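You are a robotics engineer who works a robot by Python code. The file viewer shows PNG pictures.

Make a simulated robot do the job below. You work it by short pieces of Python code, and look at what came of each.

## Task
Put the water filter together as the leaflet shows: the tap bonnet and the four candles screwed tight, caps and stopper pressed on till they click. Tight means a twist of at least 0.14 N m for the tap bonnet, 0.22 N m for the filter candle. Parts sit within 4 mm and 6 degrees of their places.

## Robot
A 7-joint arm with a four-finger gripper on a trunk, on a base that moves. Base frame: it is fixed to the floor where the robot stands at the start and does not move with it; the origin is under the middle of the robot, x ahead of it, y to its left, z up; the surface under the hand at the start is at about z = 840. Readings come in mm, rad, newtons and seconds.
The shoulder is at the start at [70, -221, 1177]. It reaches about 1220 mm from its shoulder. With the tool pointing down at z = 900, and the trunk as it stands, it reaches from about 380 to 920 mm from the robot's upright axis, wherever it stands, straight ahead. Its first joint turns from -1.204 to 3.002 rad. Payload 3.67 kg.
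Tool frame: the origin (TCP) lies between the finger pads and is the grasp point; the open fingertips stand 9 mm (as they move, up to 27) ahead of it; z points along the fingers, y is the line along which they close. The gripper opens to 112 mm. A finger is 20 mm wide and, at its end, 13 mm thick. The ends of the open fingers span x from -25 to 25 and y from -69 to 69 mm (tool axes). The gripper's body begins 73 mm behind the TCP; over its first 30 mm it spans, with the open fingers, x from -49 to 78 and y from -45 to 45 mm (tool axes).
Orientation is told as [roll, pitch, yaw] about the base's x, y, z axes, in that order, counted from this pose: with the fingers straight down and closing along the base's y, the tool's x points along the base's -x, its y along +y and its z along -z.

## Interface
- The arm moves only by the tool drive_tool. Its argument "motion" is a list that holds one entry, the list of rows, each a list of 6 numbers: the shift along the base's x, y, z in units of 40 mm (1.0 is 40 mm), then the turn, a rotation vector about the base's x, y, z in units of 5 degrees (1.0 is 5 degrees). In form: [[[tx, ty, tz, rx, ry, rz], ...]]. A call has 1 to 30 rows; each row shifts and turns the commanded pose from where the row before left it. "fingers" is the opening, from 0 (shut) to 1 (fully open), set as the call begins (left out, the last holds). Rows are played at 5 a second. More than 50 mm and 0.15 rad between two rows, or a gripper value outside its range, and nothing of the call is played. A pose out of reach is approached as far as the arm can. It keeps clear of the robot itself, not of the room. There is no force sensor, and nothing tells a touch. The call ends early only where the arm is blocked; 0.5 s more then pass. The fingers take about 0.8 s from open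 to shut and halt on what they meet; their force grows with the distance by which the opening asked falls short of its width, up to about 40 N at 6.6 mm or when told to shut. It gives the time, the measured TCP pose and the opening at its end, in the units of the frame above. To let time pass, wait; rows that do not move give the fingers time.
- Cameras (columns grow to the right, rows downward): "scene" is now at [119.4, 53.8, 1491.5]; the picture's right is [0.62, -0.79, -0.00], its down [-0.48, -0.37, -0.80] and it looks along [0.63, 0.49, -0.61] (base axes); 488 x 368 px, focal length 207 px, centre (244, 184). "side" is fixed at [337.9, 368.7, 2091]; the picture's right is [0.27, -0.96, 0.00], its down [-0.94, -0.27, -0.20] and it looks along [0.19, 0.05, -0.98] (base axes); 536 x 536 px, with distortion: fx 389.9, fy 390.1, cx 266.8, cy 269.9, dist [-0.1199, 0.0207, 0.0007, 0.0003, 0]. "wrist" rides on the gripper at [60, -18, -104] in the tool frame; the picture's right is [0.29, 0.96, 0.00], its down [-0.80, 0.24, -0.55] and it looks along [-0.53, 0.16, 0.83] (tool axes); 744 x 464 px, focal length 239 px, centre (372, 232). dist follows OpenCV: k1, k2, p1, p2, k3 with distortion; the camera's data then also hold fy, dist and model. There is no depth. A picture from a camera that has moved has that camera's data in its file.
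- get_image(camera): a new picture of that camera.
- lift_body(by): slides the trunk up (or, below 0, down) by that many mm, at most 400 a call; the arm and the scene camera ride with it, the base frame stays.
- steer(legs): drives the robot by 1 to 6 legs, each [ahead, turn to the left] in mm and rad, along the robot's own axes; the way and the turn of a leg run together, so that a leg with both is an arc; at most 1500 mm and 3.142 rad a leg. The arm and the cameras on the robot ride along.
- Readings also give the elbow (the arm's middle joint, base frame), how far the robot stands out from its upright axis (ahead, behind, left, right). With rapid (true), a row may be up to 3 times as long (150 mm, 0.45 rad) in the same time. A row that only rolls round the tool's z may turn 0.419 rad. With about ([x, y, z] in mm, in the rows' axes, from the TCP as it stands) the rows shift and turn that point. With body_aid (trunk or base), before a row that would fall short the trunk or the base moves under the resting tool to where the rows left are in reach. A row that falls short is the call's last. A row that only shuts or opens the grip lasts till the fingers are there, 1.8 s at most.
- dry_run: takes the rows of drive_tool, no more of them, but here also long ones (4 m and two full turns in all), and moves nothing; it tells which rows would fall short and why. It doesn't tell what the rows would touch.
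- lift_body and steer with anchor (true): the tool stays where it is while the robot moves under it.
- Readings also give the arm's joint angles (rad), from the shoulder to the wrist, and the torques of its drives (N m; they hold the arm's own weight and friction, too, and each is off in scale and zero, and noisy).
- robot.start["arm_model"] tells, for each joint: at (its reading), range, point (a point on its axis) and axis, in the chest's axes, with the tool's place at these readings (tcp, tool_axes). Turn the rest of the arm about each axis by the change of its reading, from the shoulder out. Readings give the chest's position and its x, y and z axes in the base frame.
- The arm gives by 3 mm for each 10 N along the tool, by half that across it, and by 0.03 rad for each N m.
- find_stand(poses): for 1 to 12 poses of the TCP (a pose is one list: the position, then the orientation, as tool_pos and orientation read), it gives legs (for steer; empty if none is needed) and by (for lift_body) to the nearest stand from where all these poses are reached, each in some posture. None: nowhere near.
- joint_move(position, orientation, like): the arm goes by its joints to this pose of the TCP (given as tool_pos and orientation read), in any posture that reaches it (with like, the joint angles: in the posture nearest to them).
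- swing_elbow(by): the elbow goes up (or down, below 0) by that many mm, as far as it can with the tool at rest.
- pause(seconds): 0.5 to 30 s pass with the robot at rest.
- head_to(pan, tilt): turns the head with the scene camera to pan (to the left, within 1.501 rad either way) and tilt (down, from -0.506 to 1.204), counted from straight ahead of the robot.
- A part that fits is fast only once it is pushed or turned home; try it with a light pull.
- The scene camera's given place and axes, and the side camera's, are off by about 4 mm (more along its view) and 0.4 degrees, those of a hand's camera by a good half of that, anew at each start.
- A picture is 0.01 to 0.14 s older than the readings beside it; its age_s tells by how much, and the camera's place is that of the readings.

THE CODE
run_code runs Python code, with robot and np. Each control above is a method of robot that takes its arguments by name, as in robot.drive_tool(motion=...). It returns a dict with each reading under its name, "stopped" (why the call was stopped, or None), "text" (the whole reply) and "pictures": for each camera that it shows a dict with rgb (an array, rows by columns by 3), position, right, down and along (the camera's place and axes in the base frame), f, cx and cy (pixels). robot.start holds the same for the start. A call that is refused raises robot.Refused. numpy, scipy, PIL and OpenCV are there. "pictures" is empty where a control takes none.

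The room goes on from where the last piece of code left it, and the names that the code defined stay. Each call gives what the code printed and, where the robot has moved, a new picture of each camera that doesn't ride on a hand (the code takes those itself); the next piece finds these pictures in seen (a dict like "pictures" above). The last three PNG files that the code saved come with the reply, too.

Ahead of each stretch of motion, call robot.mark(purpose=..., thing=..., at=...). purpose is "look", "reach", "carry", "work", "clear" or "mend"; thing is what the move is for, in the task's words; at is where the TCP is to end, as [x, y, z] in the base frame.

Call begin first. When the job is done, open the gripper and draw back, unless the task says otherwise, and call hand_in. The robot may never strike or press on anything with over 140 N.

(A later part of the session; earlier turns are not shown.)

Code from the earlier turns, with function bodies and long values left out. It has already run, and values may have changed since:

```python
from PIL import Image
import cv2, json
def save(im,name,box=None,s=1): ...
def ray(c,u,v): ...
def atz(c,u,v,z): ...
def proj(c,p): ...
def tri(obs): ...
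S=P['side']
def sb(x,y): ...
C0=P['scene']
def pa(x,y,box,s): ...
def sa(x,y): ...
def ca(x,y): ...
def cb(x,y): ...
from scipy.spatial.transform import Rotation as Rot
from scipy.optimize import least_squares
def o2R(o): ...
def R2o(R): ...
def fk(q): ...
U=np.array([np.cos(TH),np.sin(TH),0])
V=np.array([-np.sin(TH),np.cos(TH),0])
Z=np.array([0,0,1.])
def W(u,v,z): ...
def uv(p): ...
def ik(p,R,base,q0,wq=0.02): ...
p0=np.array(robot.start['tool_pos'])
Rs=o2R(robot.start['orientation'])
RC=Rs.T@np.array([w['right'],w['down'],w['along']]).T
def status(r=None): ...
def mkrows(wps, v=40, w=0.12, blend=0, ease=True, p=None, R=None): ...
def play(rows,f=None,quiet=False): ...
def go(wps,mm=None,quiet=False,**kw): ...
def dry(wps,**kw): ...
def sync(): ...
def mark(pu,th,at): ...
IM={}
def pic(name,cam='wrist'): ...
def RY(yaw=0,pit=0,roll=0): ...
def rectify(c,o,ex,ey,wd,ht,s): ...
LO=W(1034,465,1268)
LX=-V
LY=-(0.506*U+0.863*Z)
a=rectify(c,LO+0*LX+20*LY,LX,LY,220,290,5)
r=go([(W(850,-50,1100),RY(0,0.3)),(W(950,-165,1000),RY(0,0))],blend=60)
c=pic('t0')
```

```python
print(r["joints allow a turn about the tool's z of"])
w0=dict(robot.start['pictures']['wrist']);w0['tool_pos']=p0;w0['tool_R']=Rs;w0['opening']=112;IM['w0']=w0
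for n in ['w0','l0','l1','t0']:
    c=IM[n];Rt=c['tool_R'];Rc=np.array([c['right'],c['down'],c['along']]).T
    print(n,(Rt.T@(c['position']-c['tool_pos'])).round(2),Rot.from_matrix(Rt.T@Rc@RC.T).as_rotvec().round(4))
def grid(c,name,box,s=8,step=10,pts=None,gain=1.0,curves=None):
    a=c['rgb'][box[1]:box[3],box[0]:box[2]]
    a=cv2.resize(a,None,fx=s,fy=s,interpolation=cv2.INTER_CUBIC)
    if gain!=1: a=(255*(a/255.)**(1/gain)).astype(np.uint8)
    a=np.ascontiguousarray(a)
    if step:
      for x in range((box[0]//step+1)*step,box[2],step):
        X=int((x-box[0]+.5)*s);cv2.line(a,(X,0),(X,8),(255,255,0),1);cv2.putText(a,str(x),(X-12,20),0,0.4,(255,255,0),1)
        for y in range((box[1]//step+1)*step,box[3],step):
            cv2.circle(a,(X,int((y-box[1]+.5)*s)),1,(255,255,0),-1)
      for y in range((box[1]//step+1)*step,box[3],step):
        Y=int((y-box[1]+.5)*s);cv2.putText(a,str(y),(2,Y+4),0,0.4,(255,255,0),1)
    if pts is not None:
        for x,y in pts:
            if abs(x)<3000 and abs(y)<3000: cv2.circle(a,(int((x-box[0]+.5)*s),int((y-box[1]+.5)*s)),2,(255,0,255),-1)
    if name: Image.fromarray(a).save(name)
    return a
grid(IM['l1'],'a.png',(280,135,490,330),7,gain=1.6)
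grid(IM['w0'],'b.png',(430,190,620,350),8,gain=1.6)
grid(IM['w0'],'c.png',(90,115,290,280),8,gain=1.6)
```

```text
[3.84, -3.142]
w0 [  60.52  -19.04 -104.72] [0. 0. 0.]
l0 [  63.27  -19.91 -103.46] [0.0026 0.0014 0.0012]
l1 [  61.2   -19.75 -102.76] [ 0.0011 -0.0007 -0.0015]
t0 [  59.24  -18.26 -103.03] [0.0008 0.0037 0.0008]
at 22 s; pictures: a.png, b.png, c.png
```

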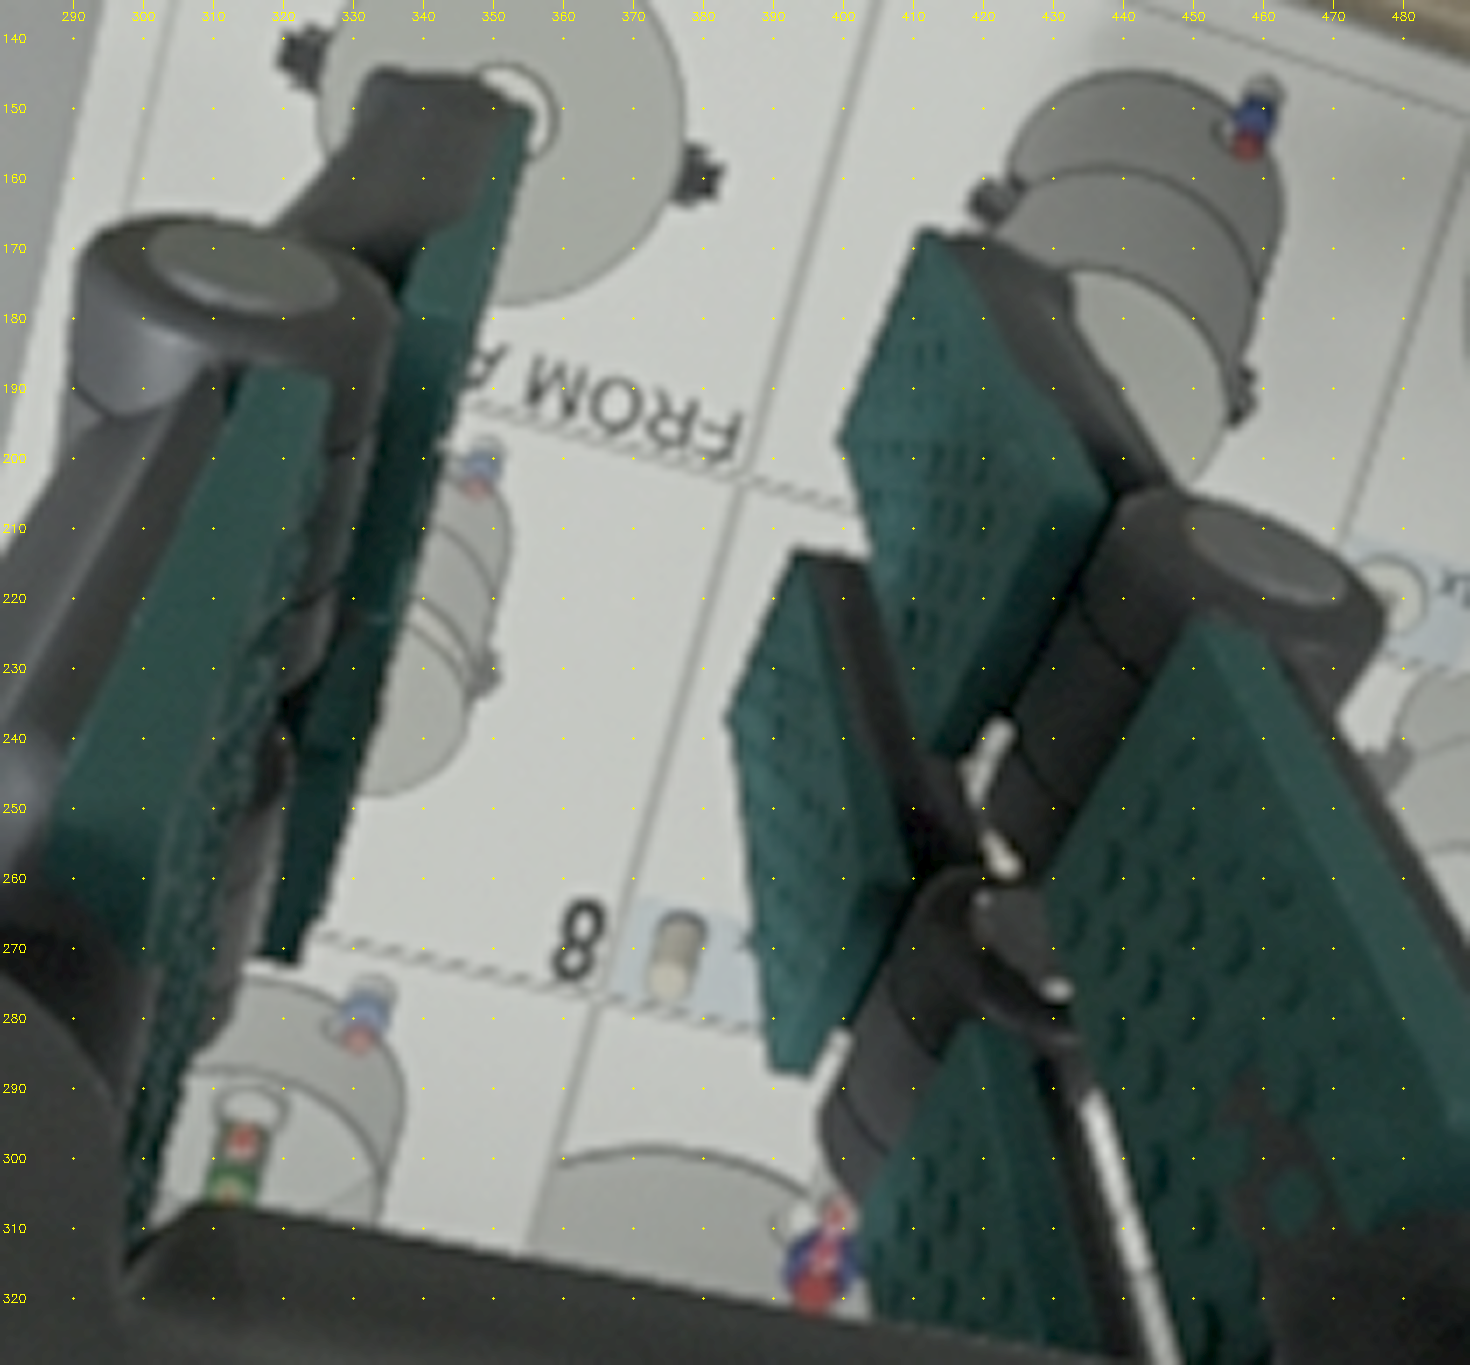

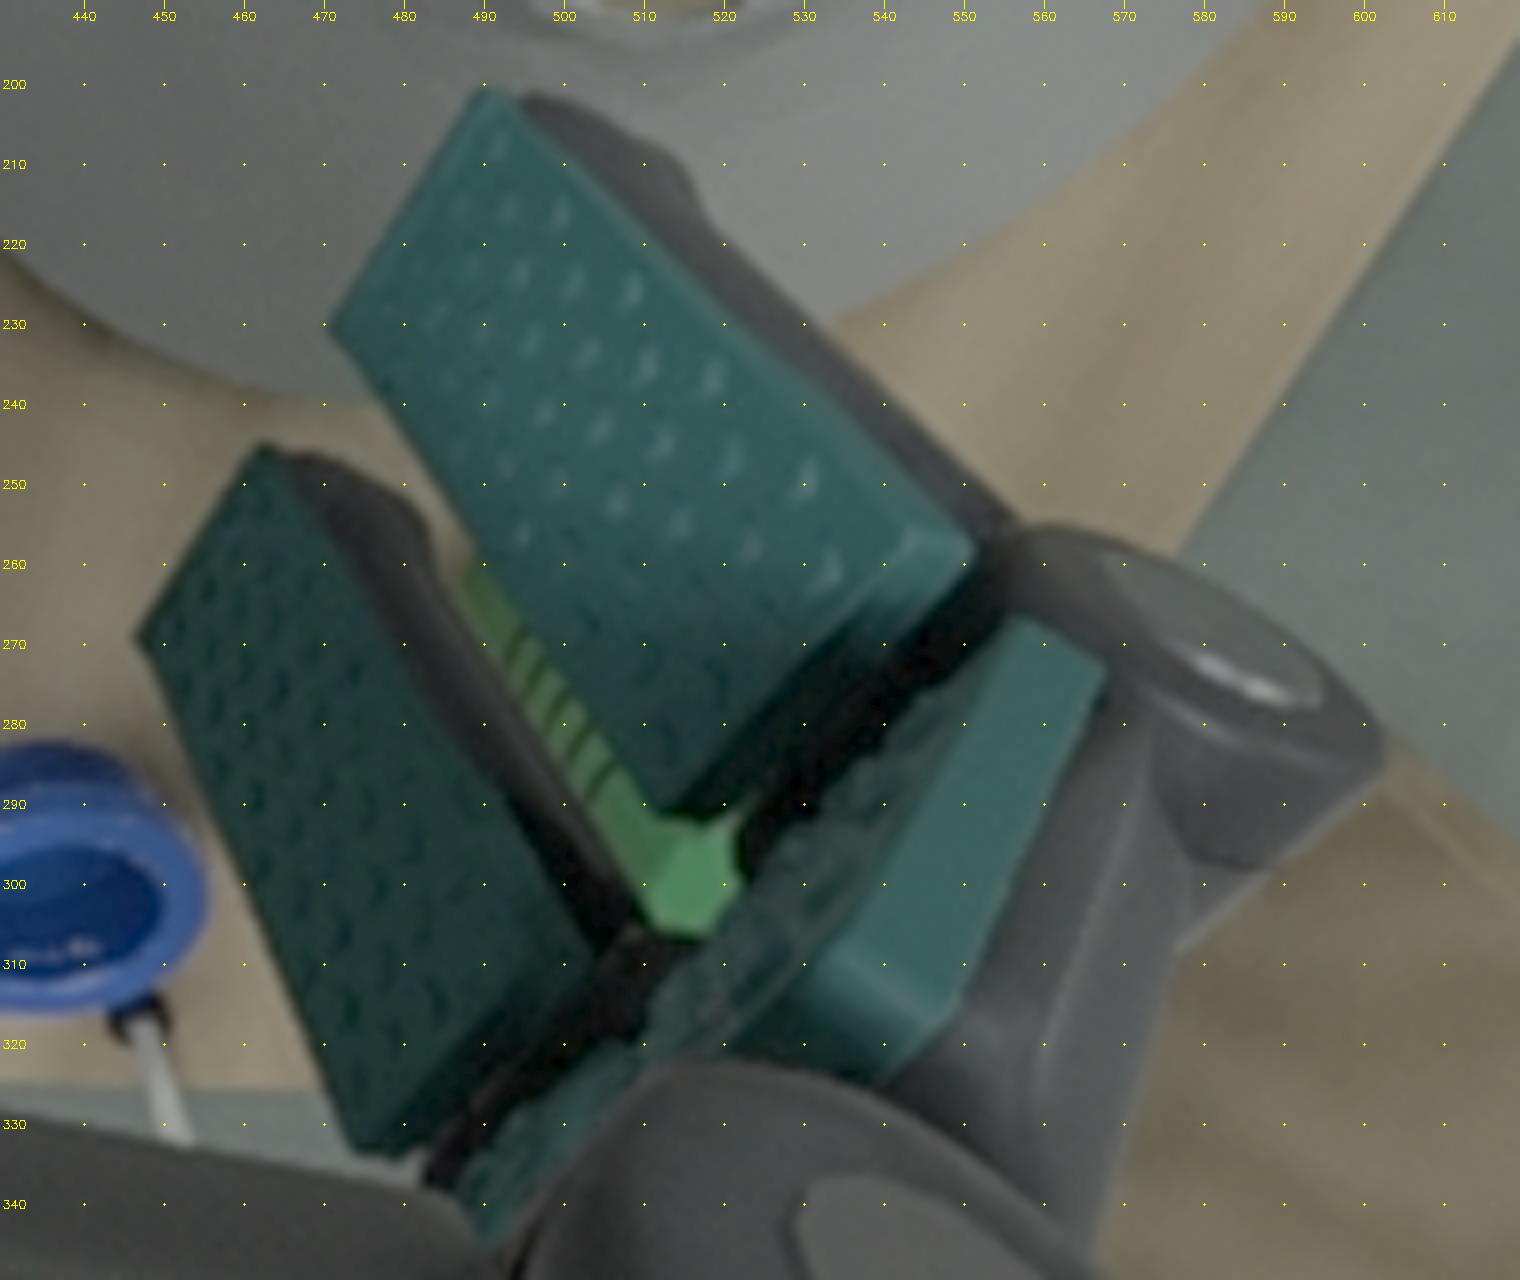

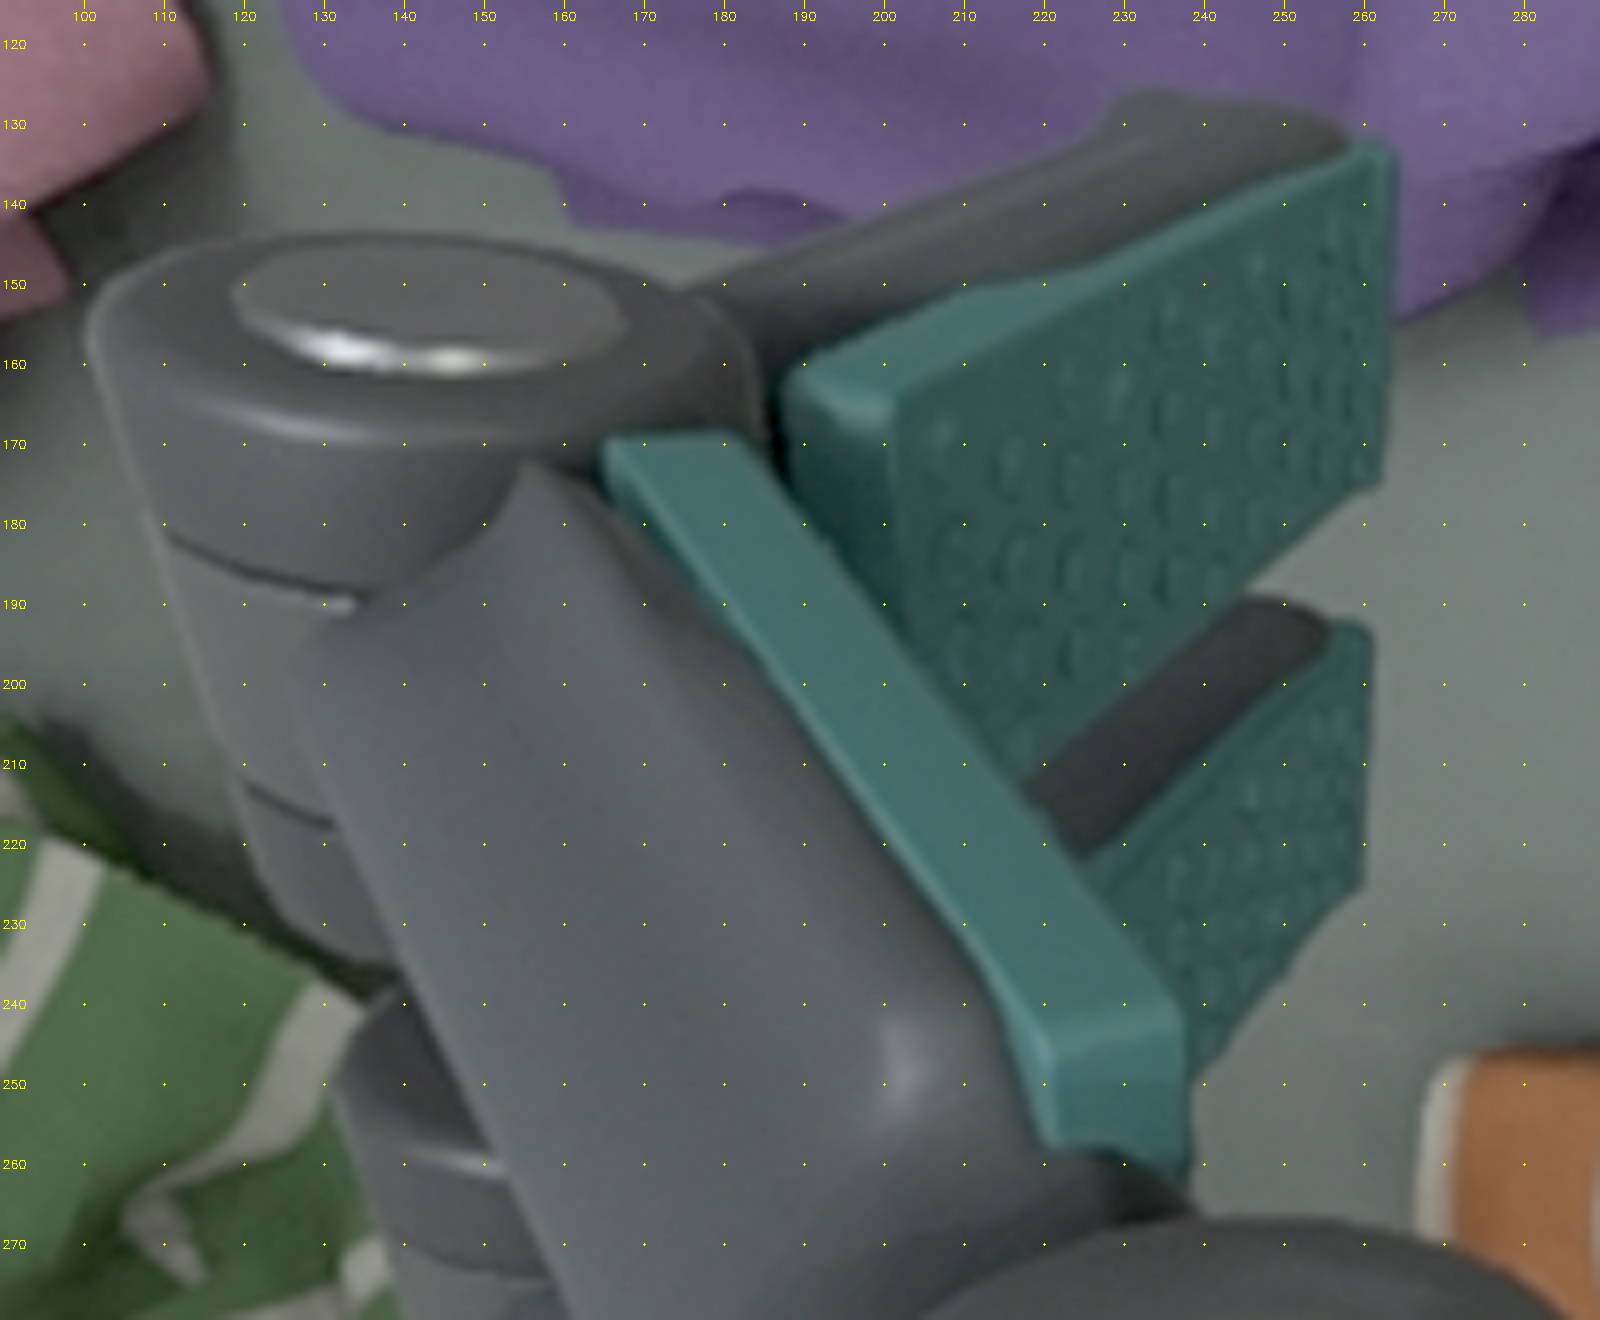

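```python
D=[] # (opening, side, xid, rear, px, py)
for xid,p in zip(range(4),[(411.3,167.5),(399.5,197),(392.8,213),(383.3,237)]): D.append((30.3,1,xid,0,*p))
D+= [(30.3,1,3,1,389.5,287.5),(30.3,-1,0,0,355.7,151),(30.3,-1,3,1,322,272)]
for xid,p in zip(range(4),[(489,200.5),(470.8,230),(462,245),(446.5,269)]): D.append((112,1,xid,0,*p))
for xid,p in zip(range(4),[(263.8,133),(262.3,175),(261.3,193.5),(260,225)]): D.append((112,-1,xid,0,*p))
D+=[(112,1,3,1,473.5,333),(112,1,1,1,511.5,291),(112,1,0,1,543,255),(112,-1,0,1,201.5,164)]
RCn=Rot.from_rotvec([0.0011,0.0011,0.0001]).as_matrix()@Rot.from_matrix(RC).as_matrix()
def camT(x):
    Rc=Rot.from_rotvec(x[3:6]).as_matrix()@RCn
    return dict(position=x[:3],right=Rc[:,0],down=Rc[:,1],along=Rc[:,2],f=238.9,cx=371.5,cy=231.5)
def res(x,pr=True):
    c=camT(x);xo,xi,z30,L,z112,dy=x[6:12];out=[]
    for op,s,xid,rear,a,b in D:
        p=[[xo,xi,-xi,-xo][xid],s*(op/2+dy),(z30 if op<50 else z112)-L*rear]
        out+=list((proj(c,p)[0]-[a,b])/0.5)
    out+=list((x[:3]-[61,-19.2,-103.5])/2.5)+list(x[3:6]/0.004)+[(z112-9)/0.5,dy/0.5]
    return np.array(out)
s=least_squares(res,np.r_[60,-18,-104,0,0,0,25,5,26,35,9,0]);print(s.x.round(4));print((s.fun*0.5).round(1))
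print(np.sqrt(np.diag(np.linalg.inv(s.jac.T@s.jac))).round(4))
CT=camT(s.x)
def atx(c,u,v,x):
    o,d=ray(c,u,v); return o+d*(x-o[0])/d[0]
for n,p,x in [('kn-30',(314.5,174),26.5),('kn-30 L',(290,176),25.5),('kn-30 R',(336,180),25.5),('kn+30',(460.5,214),26.5),('kn-112',(143,153),26.5),('kn-112L',(100,156),25.5),('kn+112',(581,268),26.5),('back tip30',(332,144.5),23),('back30',(327,159),23)]:
    print(n,atx(CT,*p,x).round(1))
for x in (26,28,30,32): print(x,atx(CT,243,299,x).round(1),atx(CT,550,355,x).round(1))
```

```text
[ 5.840640e+01 -1.702530e+01 -1.045765e+02  4.300000e-03  1.650000e-02
  3.200000e-03  2.461670e+01  5.382100e+00  2.769090e+01  4.573080e+01
  9.043100e+00  1.322100e+00]
[ 0.2 -0.5  0.1  0.2  0.9 -0.6  0.7 -0.2 -1.4 -0.2 -1.2 -1.2  1.7  1.4
  0.6 -0.3  0.3  0.1 -0.1 -0.   0.7 -0.2 -0.3  0.6 -0.8 -1.3 -0.8 -0.2
 -1.  -0.9 -0.2  1.5 -0.5 -0.  -0.6 -0.2  1.4  0.8 -0.5  0.4 -0.2  0.5
  2.1  0.4  0.   1.3]
[0.2835 0.3456 0.64   0.0022 0.0022 0.0015 0.126  0.1139 0.5731 0.2569
 0.4906 0.156 ]
kn-30 [ 26.5 -27.8 -25.4]
kn-30 L [ 25.5 -34.6 -30.2]
kn-30 R [ 25.5 -20.4 -23. ]
kn+30 [ 26.5  27.7 -24.8]
kn-112 [ 26.5 -68.1 -42.7]
kn-112L [ 25.5 -73.7 -47.8]
kn+112 [ 26.5  67.2 -42.6]
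back tip30 [ 23. -29.  31.]
back30 [ 23.  -27.5   4.6]
26 [ 26.  -27.6 -79.7] [ 26.   27.6 -79.3]
28 [ 28.  -26.9 -81.3] [ 28.   24.9 -80.9]
30 [ 30.  -26.3 -82.8] [ 30.   22.1 -82.5]
32 [ 32.  -25.6 -84.3] [ 32.   19.4 -84. ]
at 22 s; pictures: none, as the robot has not moved
```

```python
from scipy.ndimage import map_coordinates, gaussian_filter1d
def ztip(w): return -79.5+np.sqrt(54.8**2-(w/2-15.1)**2)+51.7
IM['side0']=dict(S);IM['s0']=dict(C0)
def kind(n): return 'side' if 'dist' in IM[n] else ('scene' if IM[n]['rgb'].shape[1]==488 else 'wrist')
CAL={'wrist':np.zeros(6),'side':np.zeros(6),'scene':np.zeros(6)};ADJ={}
def cam(n,cal=None,adj=None):
    c=IM[n];k=kind(n);Rc=np.array([c['right'],c['down'],c['along']]).T;p=np.array(c['position'],float)
    Rc=Rot.from_matrix(Rc).as_matrix()
    if k=='wrist':  # average the two noisy pose readings
        p2=c['tool_pos']+c['tool_R']@np.array([61,-19.2,-103.5]);R2=c['tool_R']@RCn
        p=(p+p2)/2;Rc=Rot.from_matrix([Rc,R2]).mean().as_matrix()
    cal=CAL[k] if cal is None else cal;adj=ADJ.get(n,np.zeros(6)) if adj is None else adj
    p=p+Rc@cal[:3]+adj[:3];Rc=Rot.from_rotvec(adj[3:]).as_matrix()@Rc@Rot.from_rotvec(cal[3:]).as_matrix()
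    d=dict(position=p,right=Rc[:,0],down=Rc[:,1],along=Rc[:,2],f=c['f'],cx=c['cx']-(.5 if k!='side' else 0),cy=c['cy']-(.5 if k!='side' else 0),rgb=c['rgb'])
    if k=='side': d['dist']=c['dist'];d['fy']=c['fy']
    return d
def normpts(n,px):
    c=cam(n);px=np.array(px,float).reshape(-1,2)
    if 'dist' in c:
        K=np.array([[c['f'],0,c['cx']],[0,c['fy'],c['cy']],[0,0,1]])
        return cv2.undistortPointsIter(px.reshape(-1,1,2),K,np.array(c['dist']),None,None,(3,50,1e-9)).reshape(-1,2)
    return (px-[c['cx'],c['cy']])/c['f']
def circ(f,ang): # f = u,v,z,r ; ang in deg from +u towards +v
    a=np.radians(np.array(ang,float))[:,None];return W(*f[:3])+f[3]*(np.cos(a)*U+np.sin(a)*V)
def edges(c,f,arcs=((0,360),),win=3,da=5,minc=3,chan=None,sign=0):
    ang=np.concatenate([np.arange(a,b,da) for a,b in arcs]).astype(float)
    p=proj(c,circ(f,ang));t=proj(c,circ(f,ang+0.5))-p;t/=np.linalg.norm(t,axis=1)[:,None]
    nn=np.c_[t[:,1],-t[:,0]];nn*=np.sign(((p-proj(c,W(*f[:3])))*nn).sum(1))[:,None]
    return edgeN(c,p,nn,win,minc,chan,sign)
def edgeN(c,p,nn,win=3,minc=3,chan=None,sign=0):
    ss=np.arange(-win-1,win+1.01,0.25);im=c['rgb'].astype(float);out=[]
    for a,b in zip(p,nn):
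        if not(2<a[0]<im.shape[1]-3 and 2<a[1]<im.shape[0]-3): continue
        q=a+ss[:,None]*b;tt=np.array([b[1],-b[0]])
        pr=np.mean([[map_coordinates(im[...,k],[q[:,1]+o*tt[1],q[:,0]+o*tt[0]],order=1,mode='nearest') for k in range(3)] for o in (-.7,0,.7)],0)
        g=gaussian_filter1d(pr,2.0,axis=1,order=1,mode='nearest')*4
        if chan is not None: g=(np.array(chan)@g); g=np.abs(g) if sign==0 else g*sign
        else: g=np.linalg.norm(g,axis=0)
        i=np.argmax(g[4:-4])+4
        if g[i]<minc or g[i]<g[i-1] or g[i]<g[i+1]: continue
        d=(g[i-1]-g[i+1])/(2*(g[i-1]-2*g[i]+g[i+1])-1e-9)
        out.append(a+(ss[i]+d*.25)*b)
    return np.array(out).reshape(-1,2)
def cres(c,f,xy):
    d=np.array(c['along'])+xy[:,:1]*c['right']+xy[:,1:]*c['down'];o=c['position']
    q=o+d*((f[2]-o[2])/d[:,2])[:,None]-W(*f[:3])
    rr=np.linalg.norm(q,axis=1)
    def pn(P):
        P=P-o;z=P@c['along'];return np.c_[P@c['right']/z,P@c['down']/z]
    e=q/rr[:,None];P1=W(*f[:3])+e*f[3];a=pn(P1);t=pn(P1+0.1*np.c_[-e[:,1],e[:,0],0*rr])-a;t/=np.linalg.norm(t,axis=1)[:,None]
    return ((xy-a)[:,0]*t[:,1]-(xy-a)[:,1]*t[:,0])*c['f']
FE={};OB={}
def fit1(n,f,fix=(2,),name=None,it=3,c=None,**kw):
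    f=np.array(f,float);c=c or cam(n);fr=[i for i in range(4) if i not in fix];win=kw.pop('win',3)
    for k in range(it):
        px=edges(c,f,win=win if k==0 else min(win,2 if k==1 else 1.5),**kw);xy=normpts(n,px)
        def g(x): ff=f.copy();ff[fr]=x;return cres(c,ff,xy)
        s=least_squares(g,f[fr],loss='soft_l1',f_scale=0.3);f[fr]=s.x
    ok=np.abs(s.fun)<0.8
    print(n,name,f.round(2),'n',ok.sum(),'/',len(ok),'rms',np.sqrt((s.fun[ok]**2).mean()).round(2))
    if name: OB[(n,name)]=px[ok];FE.setdefault(name,f.copy())
    return f
def init(n,x,y,z,r,s=1): p=uv(atz(cam(n),x/s,y/s,z)); return [p[0],p[1],z,r]
def show(n,name,box,s=6,gain=1.3,extra=(),step=10):
    pts=[p for (a,b),v in OB.items() if a==n and b in FE and len(FE[b])==4 for p in v]
    for f in extra: pts+=list(proj(cam(n),circ(f,np.arange(0,360,6))))
    return grid(IM[n],name,box,s,step,pts,gain)
fit1('t0',init('t0',505,153,876,16,2),name='bon_top',win=4,arcs=((-190,60),))
fit1('t0',init('t0',504,153,876,3.5,2),name='bon_hole',da=15)
fit1('t0',init('t0',661,162,880,28,2),name='cup_top',win=5)
fit1('t0',init('t0',661,165,880,20,2),name='cup_in',win=4)
fit1('t0',init('t0',850,234,866,28,2),name='stop_top',win=5)
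fit1('t0',init('t0',855,243,882,8,2),name='stop_knob',da=10)
fit1('t0',init('t0',1026,240,868,24,2),name='gcap_top',win=5)
fit1('t0',init('t0',927,387,868,19,2),name='yel_top',win=4,arcs=((20,300),))
fit1('t0',init('t0',1003,25,935,21,2),name='cart_top',win=8,arcs=((-100,100),))
show('t0','a.png',(215,0,560,215),4.5)
show('l1','b.png',(145,0,310,80),9)
show('w0','c.png',(365,270,470,340),12)
```

```text
t0 bon_top [ 922.96 -273.07  876.     15.78] n 50 / 50 rms 0.3
t0 bon_hole [ 922.89 -273.26  876.      3.66] n 24 / 24 rms 0.11
t0 cup_top [ 909.59 -211.84  880.     28.91] n 72 / 72 rms 0.11
t0 cup_in [ 909.2  -211.89  880.     20.48] n 70 / 72 rms 0.29
t0 stop_top [ 912.51 -126.77  866.     27.84] n 72 / 72 rms 0.21
t0 stop_knob [ 912.3  -127.45  882.      7.92] n 26 / 36 rms 0.3
t0 gcap_top [891.11 -50.09 868.    22.75] n 68 / 68 rms 0.22
t0 yel_top [968.84 -57.46 868.    18.86] n 53 / 54 rms 0.15
t0 cart_top [ 847.11 -126.11  935.     18.02] n 32 / 36 rms 0.37
at 22 s; pictures: a.png, b.png, c.png
```

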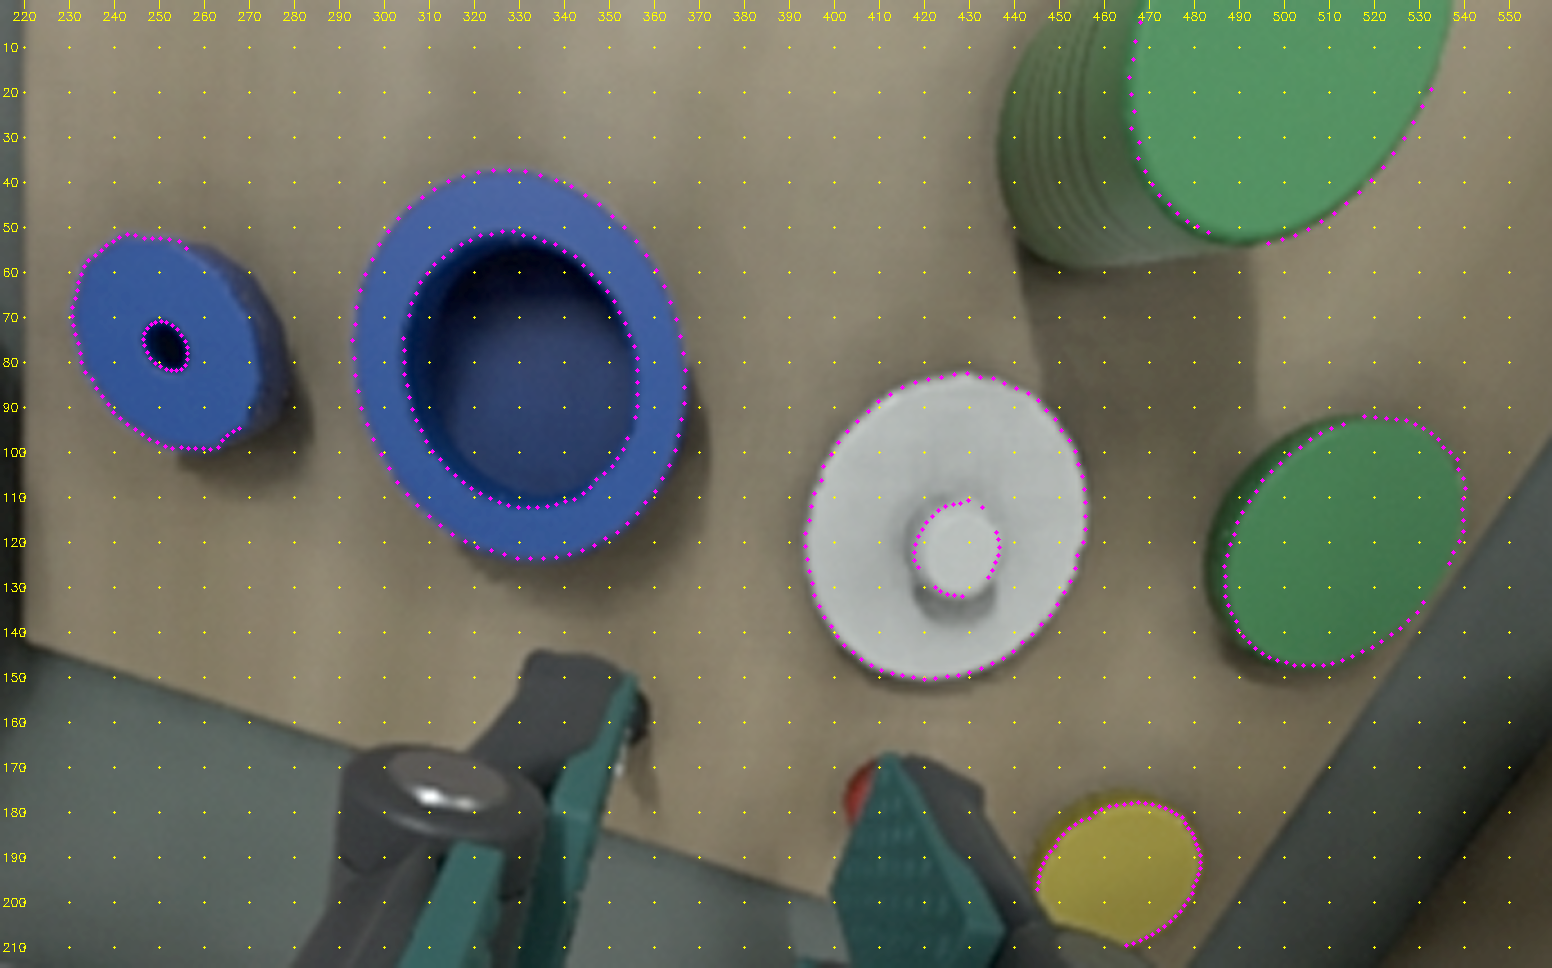

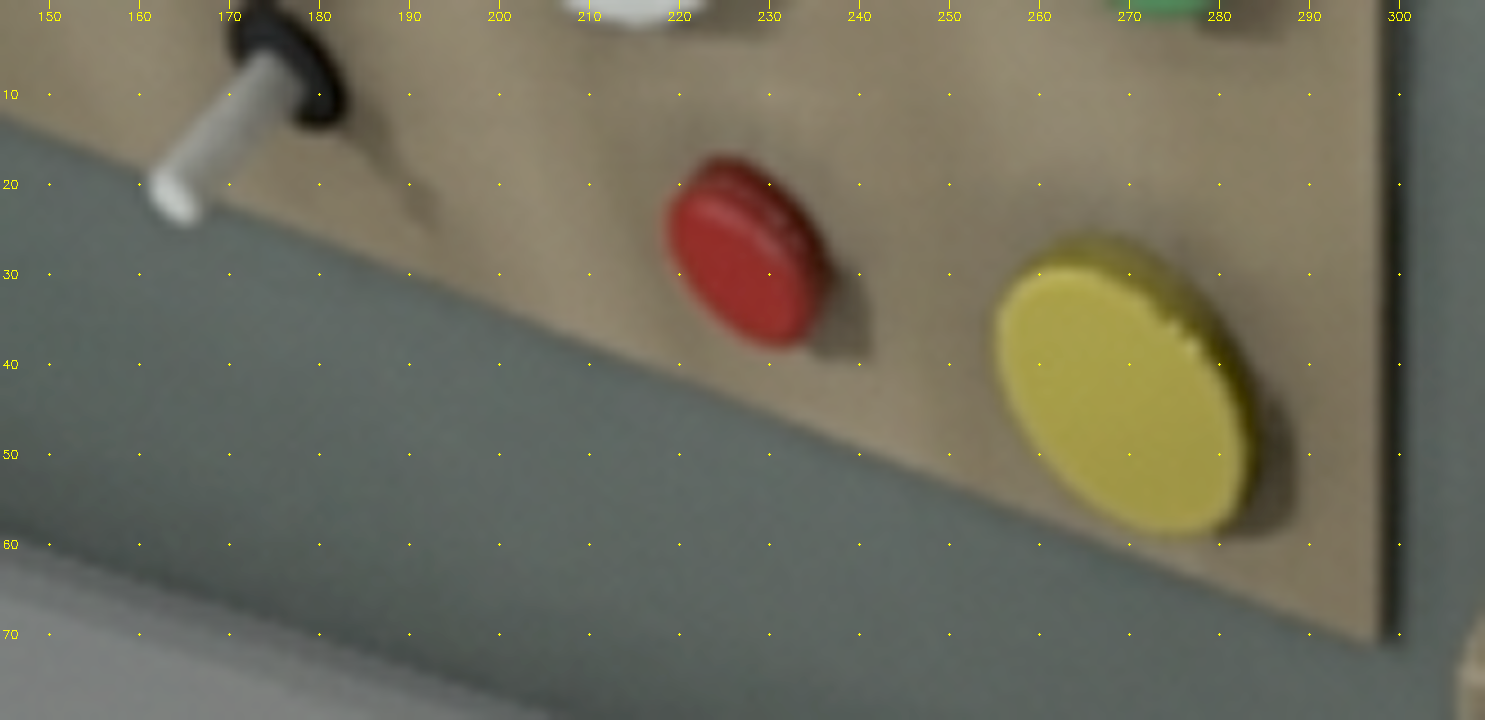

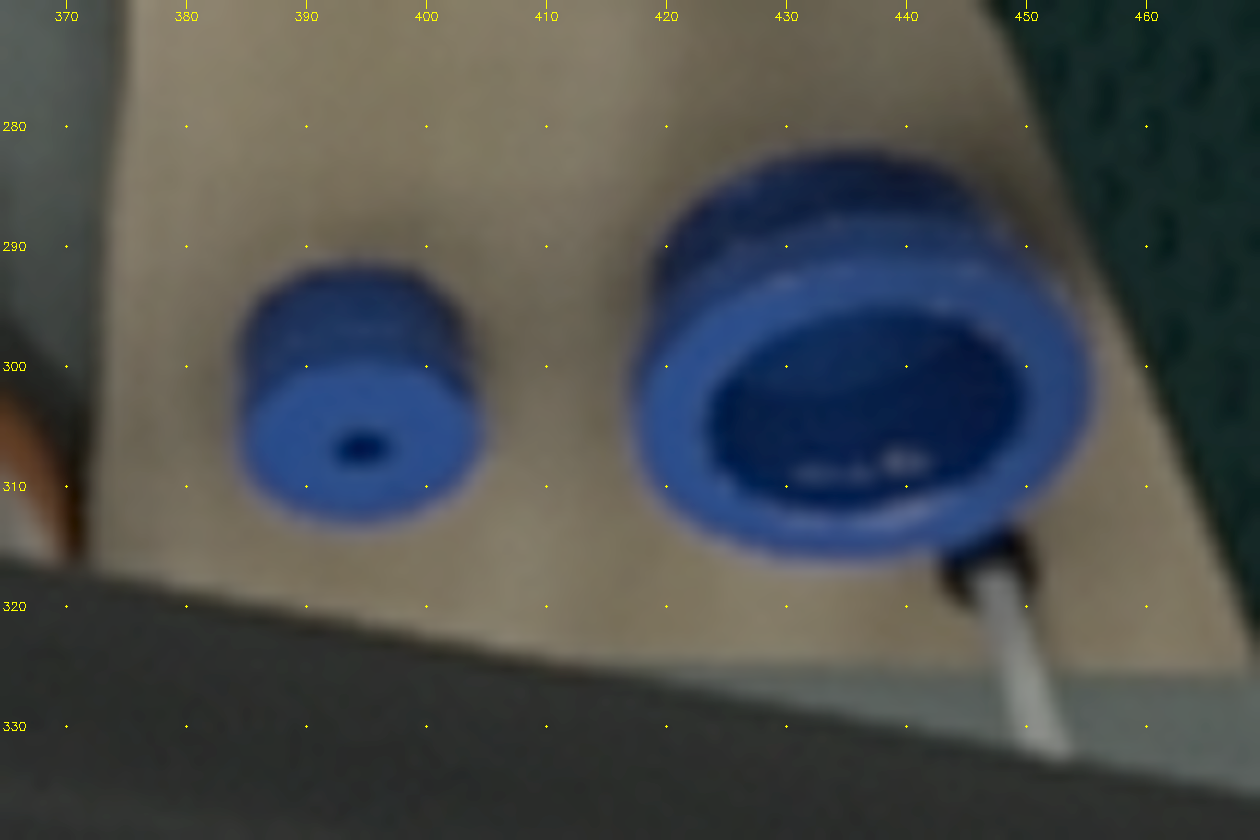

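```python
def pt(n,name,x,y,z=None):
    OB[(n,name)]=np.array([[x,y]],float)
    if name not in FE: FE[name]=uv(atz(cam(n),x,y,z))
PRI={}
def ba(show_=True,only=None):
    keys=[k for k in OB if k[1] in FE]
    fn=sorted({k[1] for k in keys});ims=sorted({k[0] for k in keys})
    idx={};x0=[]
    def add(k,v): idx[k]=slice(len(x0),len(x0)+len(v));x0.extend(v)
    for k in CAL: add(('cal',k),CAL[k])
    for n in ims: add(('adj',n),ADJ.get(n,np.zeros(6)))
    for f in fn: add(('f',f),FE[f])
    XY={k:normpts(k[0],OB[k]) for k in keys};x0=np.array(x0,float)
    SG={'wrist':np.r_[[2.2]*3,[.004]*3],'side':np.r_[4,4,7,[.007]*3],'scene':np.r_[4,4,7,[.007]*3]}
    SA={'wrist':np.r_[[.9]*3,[.0013]*3],'side':np.r_[[.01]*3,[1e-5]*3],'scene':np.r_[[1.2]*3,[.002]*3]}
    z0={f:FE[f][2] for f in fn};nview={f:sum(k[1]==f for k in keys) for f in fn}
    def fun(x,dep=None):
        cs={n:cam(n,x[idx['cal',kind(n)]],x[idx['adj',n]]) for n in ims};out=[]
        def put(v,ds):
            out.append(np.atleast_1d(v))
            if dep is not None: dep.append((len(out[-1]),ds))
        for n,f in keys:
            ff=x[idx['f',f]];c=cs[n];xy=XY[n,f];ds=[('cal',kind(n)),('adj',n),('f',f)]
            if len(ff)==4: put(cres(c,ff,xy)/0.3*min(1,np.sqrt(5/len(xy))),ds)
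            else:
                P_=W(*ff)-c['position'];put((np.array([P_@c['right'],P_@c['down']])/(P_@c['along'])-xy[0])*c['f']/0.5,ds)
        for k in CAL: put(x[idx['cal',k]]/SG[k],[('cal',k)])
        for n in ims: put(x[idx['adj',n]]/SA[kind(n)],[('adj',n)])
        for f in fn: put((x[idx['f',f]][2]-z0[f])/(30 if nview[f]>1 else 3),[('f',f)])
        for (a,b),(sg,dz) in PRI.items():
            if a in fn and b in fn:
                d=x[idx['f',a]][:3]-x[idx['f',b]][:3]-dz;put(d/np.array(sg),[('f',a),('f',b)])
        return np.concatenate(out)
    dep=[];r0=fun(x0,dep);sp=np.zeros((len(r0),len(x0)),bool);i=0
    for m,ds in dep:
        for d in ds: sp[i:i+m,idx[d]]=True
        i+=m
    from scipy.optimize._numdiff import approx_derivative,group_columns
    from scipy.sparse import csr_matrix
    sps=csr_matrix(sp);gr=group_columns(sps);x=x0.copy()
    for it in range(5):
        r=fun(x);J=approx_derivative(fun,x,method='2-point',sparsity=(sps,gr),abs_step=1e-5).toarray()
        wt=1/np.sqrt(np.maximum(1,np.abs(r)/2.5));J=J*wt[:,None];H=J.T@J
        x=x-np.linalg.solve(H+1e-9*np.eye(len(x)),J.T@(r*wt))
    sd=np.sqrt(np.diag(np.linalg.inv(H+1e-9*np.eye(len(x)))));r=fun(x)
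    for k in CAL: CAL[k]=x[idx['cal',k]]
    for n in ims: ADJ[n]=x[idx['adj',n]]
    for f in fn: FE[f]=x[idx['f',f]]
    if show_:
        print('wrist cal',CAL['wrist'].round(4),'sd',sd[idx['cal','wrist']].round(4))
        for f in fn:
            if only is None or any(f.startswith(o) for o in only): print(f'{f:10s}',FE[f].round(1),'sd',sd[idx['f',f]].round(1),nview[f])
        i=0
        for (m,ds),k in zip(dep,keys):
            e=np.sqrt((r[i:i+m]**2).sum());i+=m
            if e>4: print('  big',k,e.round(1))
np.set_printoptions(suppress=True,linewidth=160)
fit1('w0',FE['cup_top'],name='cup_top',arcs=((-100,100),),win=4)
fit1('w0',FE['bon_top'],name='bon_top',arcs=((-100,100),),win=4)
pt('w0','bon_c',394.6,306.8,876);q=proj(cam('t0'),W(*FE['bon_hole'][:3]))[0];pt('t0','bon_c',*q)
fit1('l1',init('l1',269.2,44,868,19),name='yel_top',win=2)
fit1('l1',init('l1',227,29.5,868,11),name='red_top',win=2,arcs=((-130,70),),da=10)
pt('l1','stem_top',164,21.7,895);pt('l1','stem_base',175.6,7.0,860)
pt('w0','stem_base',447.1,317.3)
pt('l1','trayR_bl',297.7,70.7,855);pt('side0','trayR_bl',*sb(1008,73));pt('t0','trayR_br',220.3,142.3,855);pt('side0','trayR_br',*sb(1346,85))
fit1('w0',init('w0',519,137,865,108),name='lid_out',win=8,arcs=((70,300),),da=3)
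for nm in ['yel_top','gcap_top','cup_top','stop_top','bon_top']:
    f=FE[nm].copy();f[0]-=4;f[1]+=7;fit1('side0',f,name=nm,win=2,da=15,fix=(2,3))
fit1('side0',init('side0',*sb(1211,427),865,104),name='lid_out',win=3)
fit1('side0',init('side0',*sb(676,378),975,107),name='low_rim',win=2)
fit1('side0',init('side0',*sb(261,303),985,107),name='up_rim',win=2)
show('side0','a.png',(95,170,440,330),4.5)
show('w0','b.png',(400,20,640,250),5)
grid(IM['s1'],'c.png',(210,170,300,265),14,gain=1.4)
```

```text
w0 cup_top [ 901.11 -214.14  880.     28.84] n 37 / 40 rms 0.27
w0 bon_top [ 931.87 -276.24  876.     17.05] n 22 / 29 rms 0.45
l1 yel_top [965.19 -47.01 868.    18.96] n 72 / 72 rms 0.15
l1 red_top [ 965.6  -104.76  868.     10.24] n 20 / 20 rms 0.09
w0 lid_out [ 667.89 -163.06  865.    106.6 ] n 13 / 27 rms 0.41
side0 yel_top [966.48 -50.41 868.    18.86] n 24 / 24 rms 0.13
side0 gcap_top [887.67 -43.51 868.    22.75] n 18 / 21 rms 0.32
side0 cup_top [ 903.35 -205.8   880.     28.91] n 9 / 23 rms 0.33
side0 stop_top [ 908.95 -122.89  866.     27.84] n 24 / 24 rms 0.28
side0 bon_top [ 919.62 -273.34  876.     15.78] n 23 / 24 rms 0.15
side0 lid_out [ 688.97 -159.99  865.    107.91] n 61 / 71 rms 0.34
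side0 low_rim [708.53 274.77 975.   104.67] n 52 / 71 rms 0.37
side0 up_rim [767.31 585.37 985.   105.28] n 50 / 70 rms 0.32
at 22 s; pictures: a.png, b.png, c.png
```

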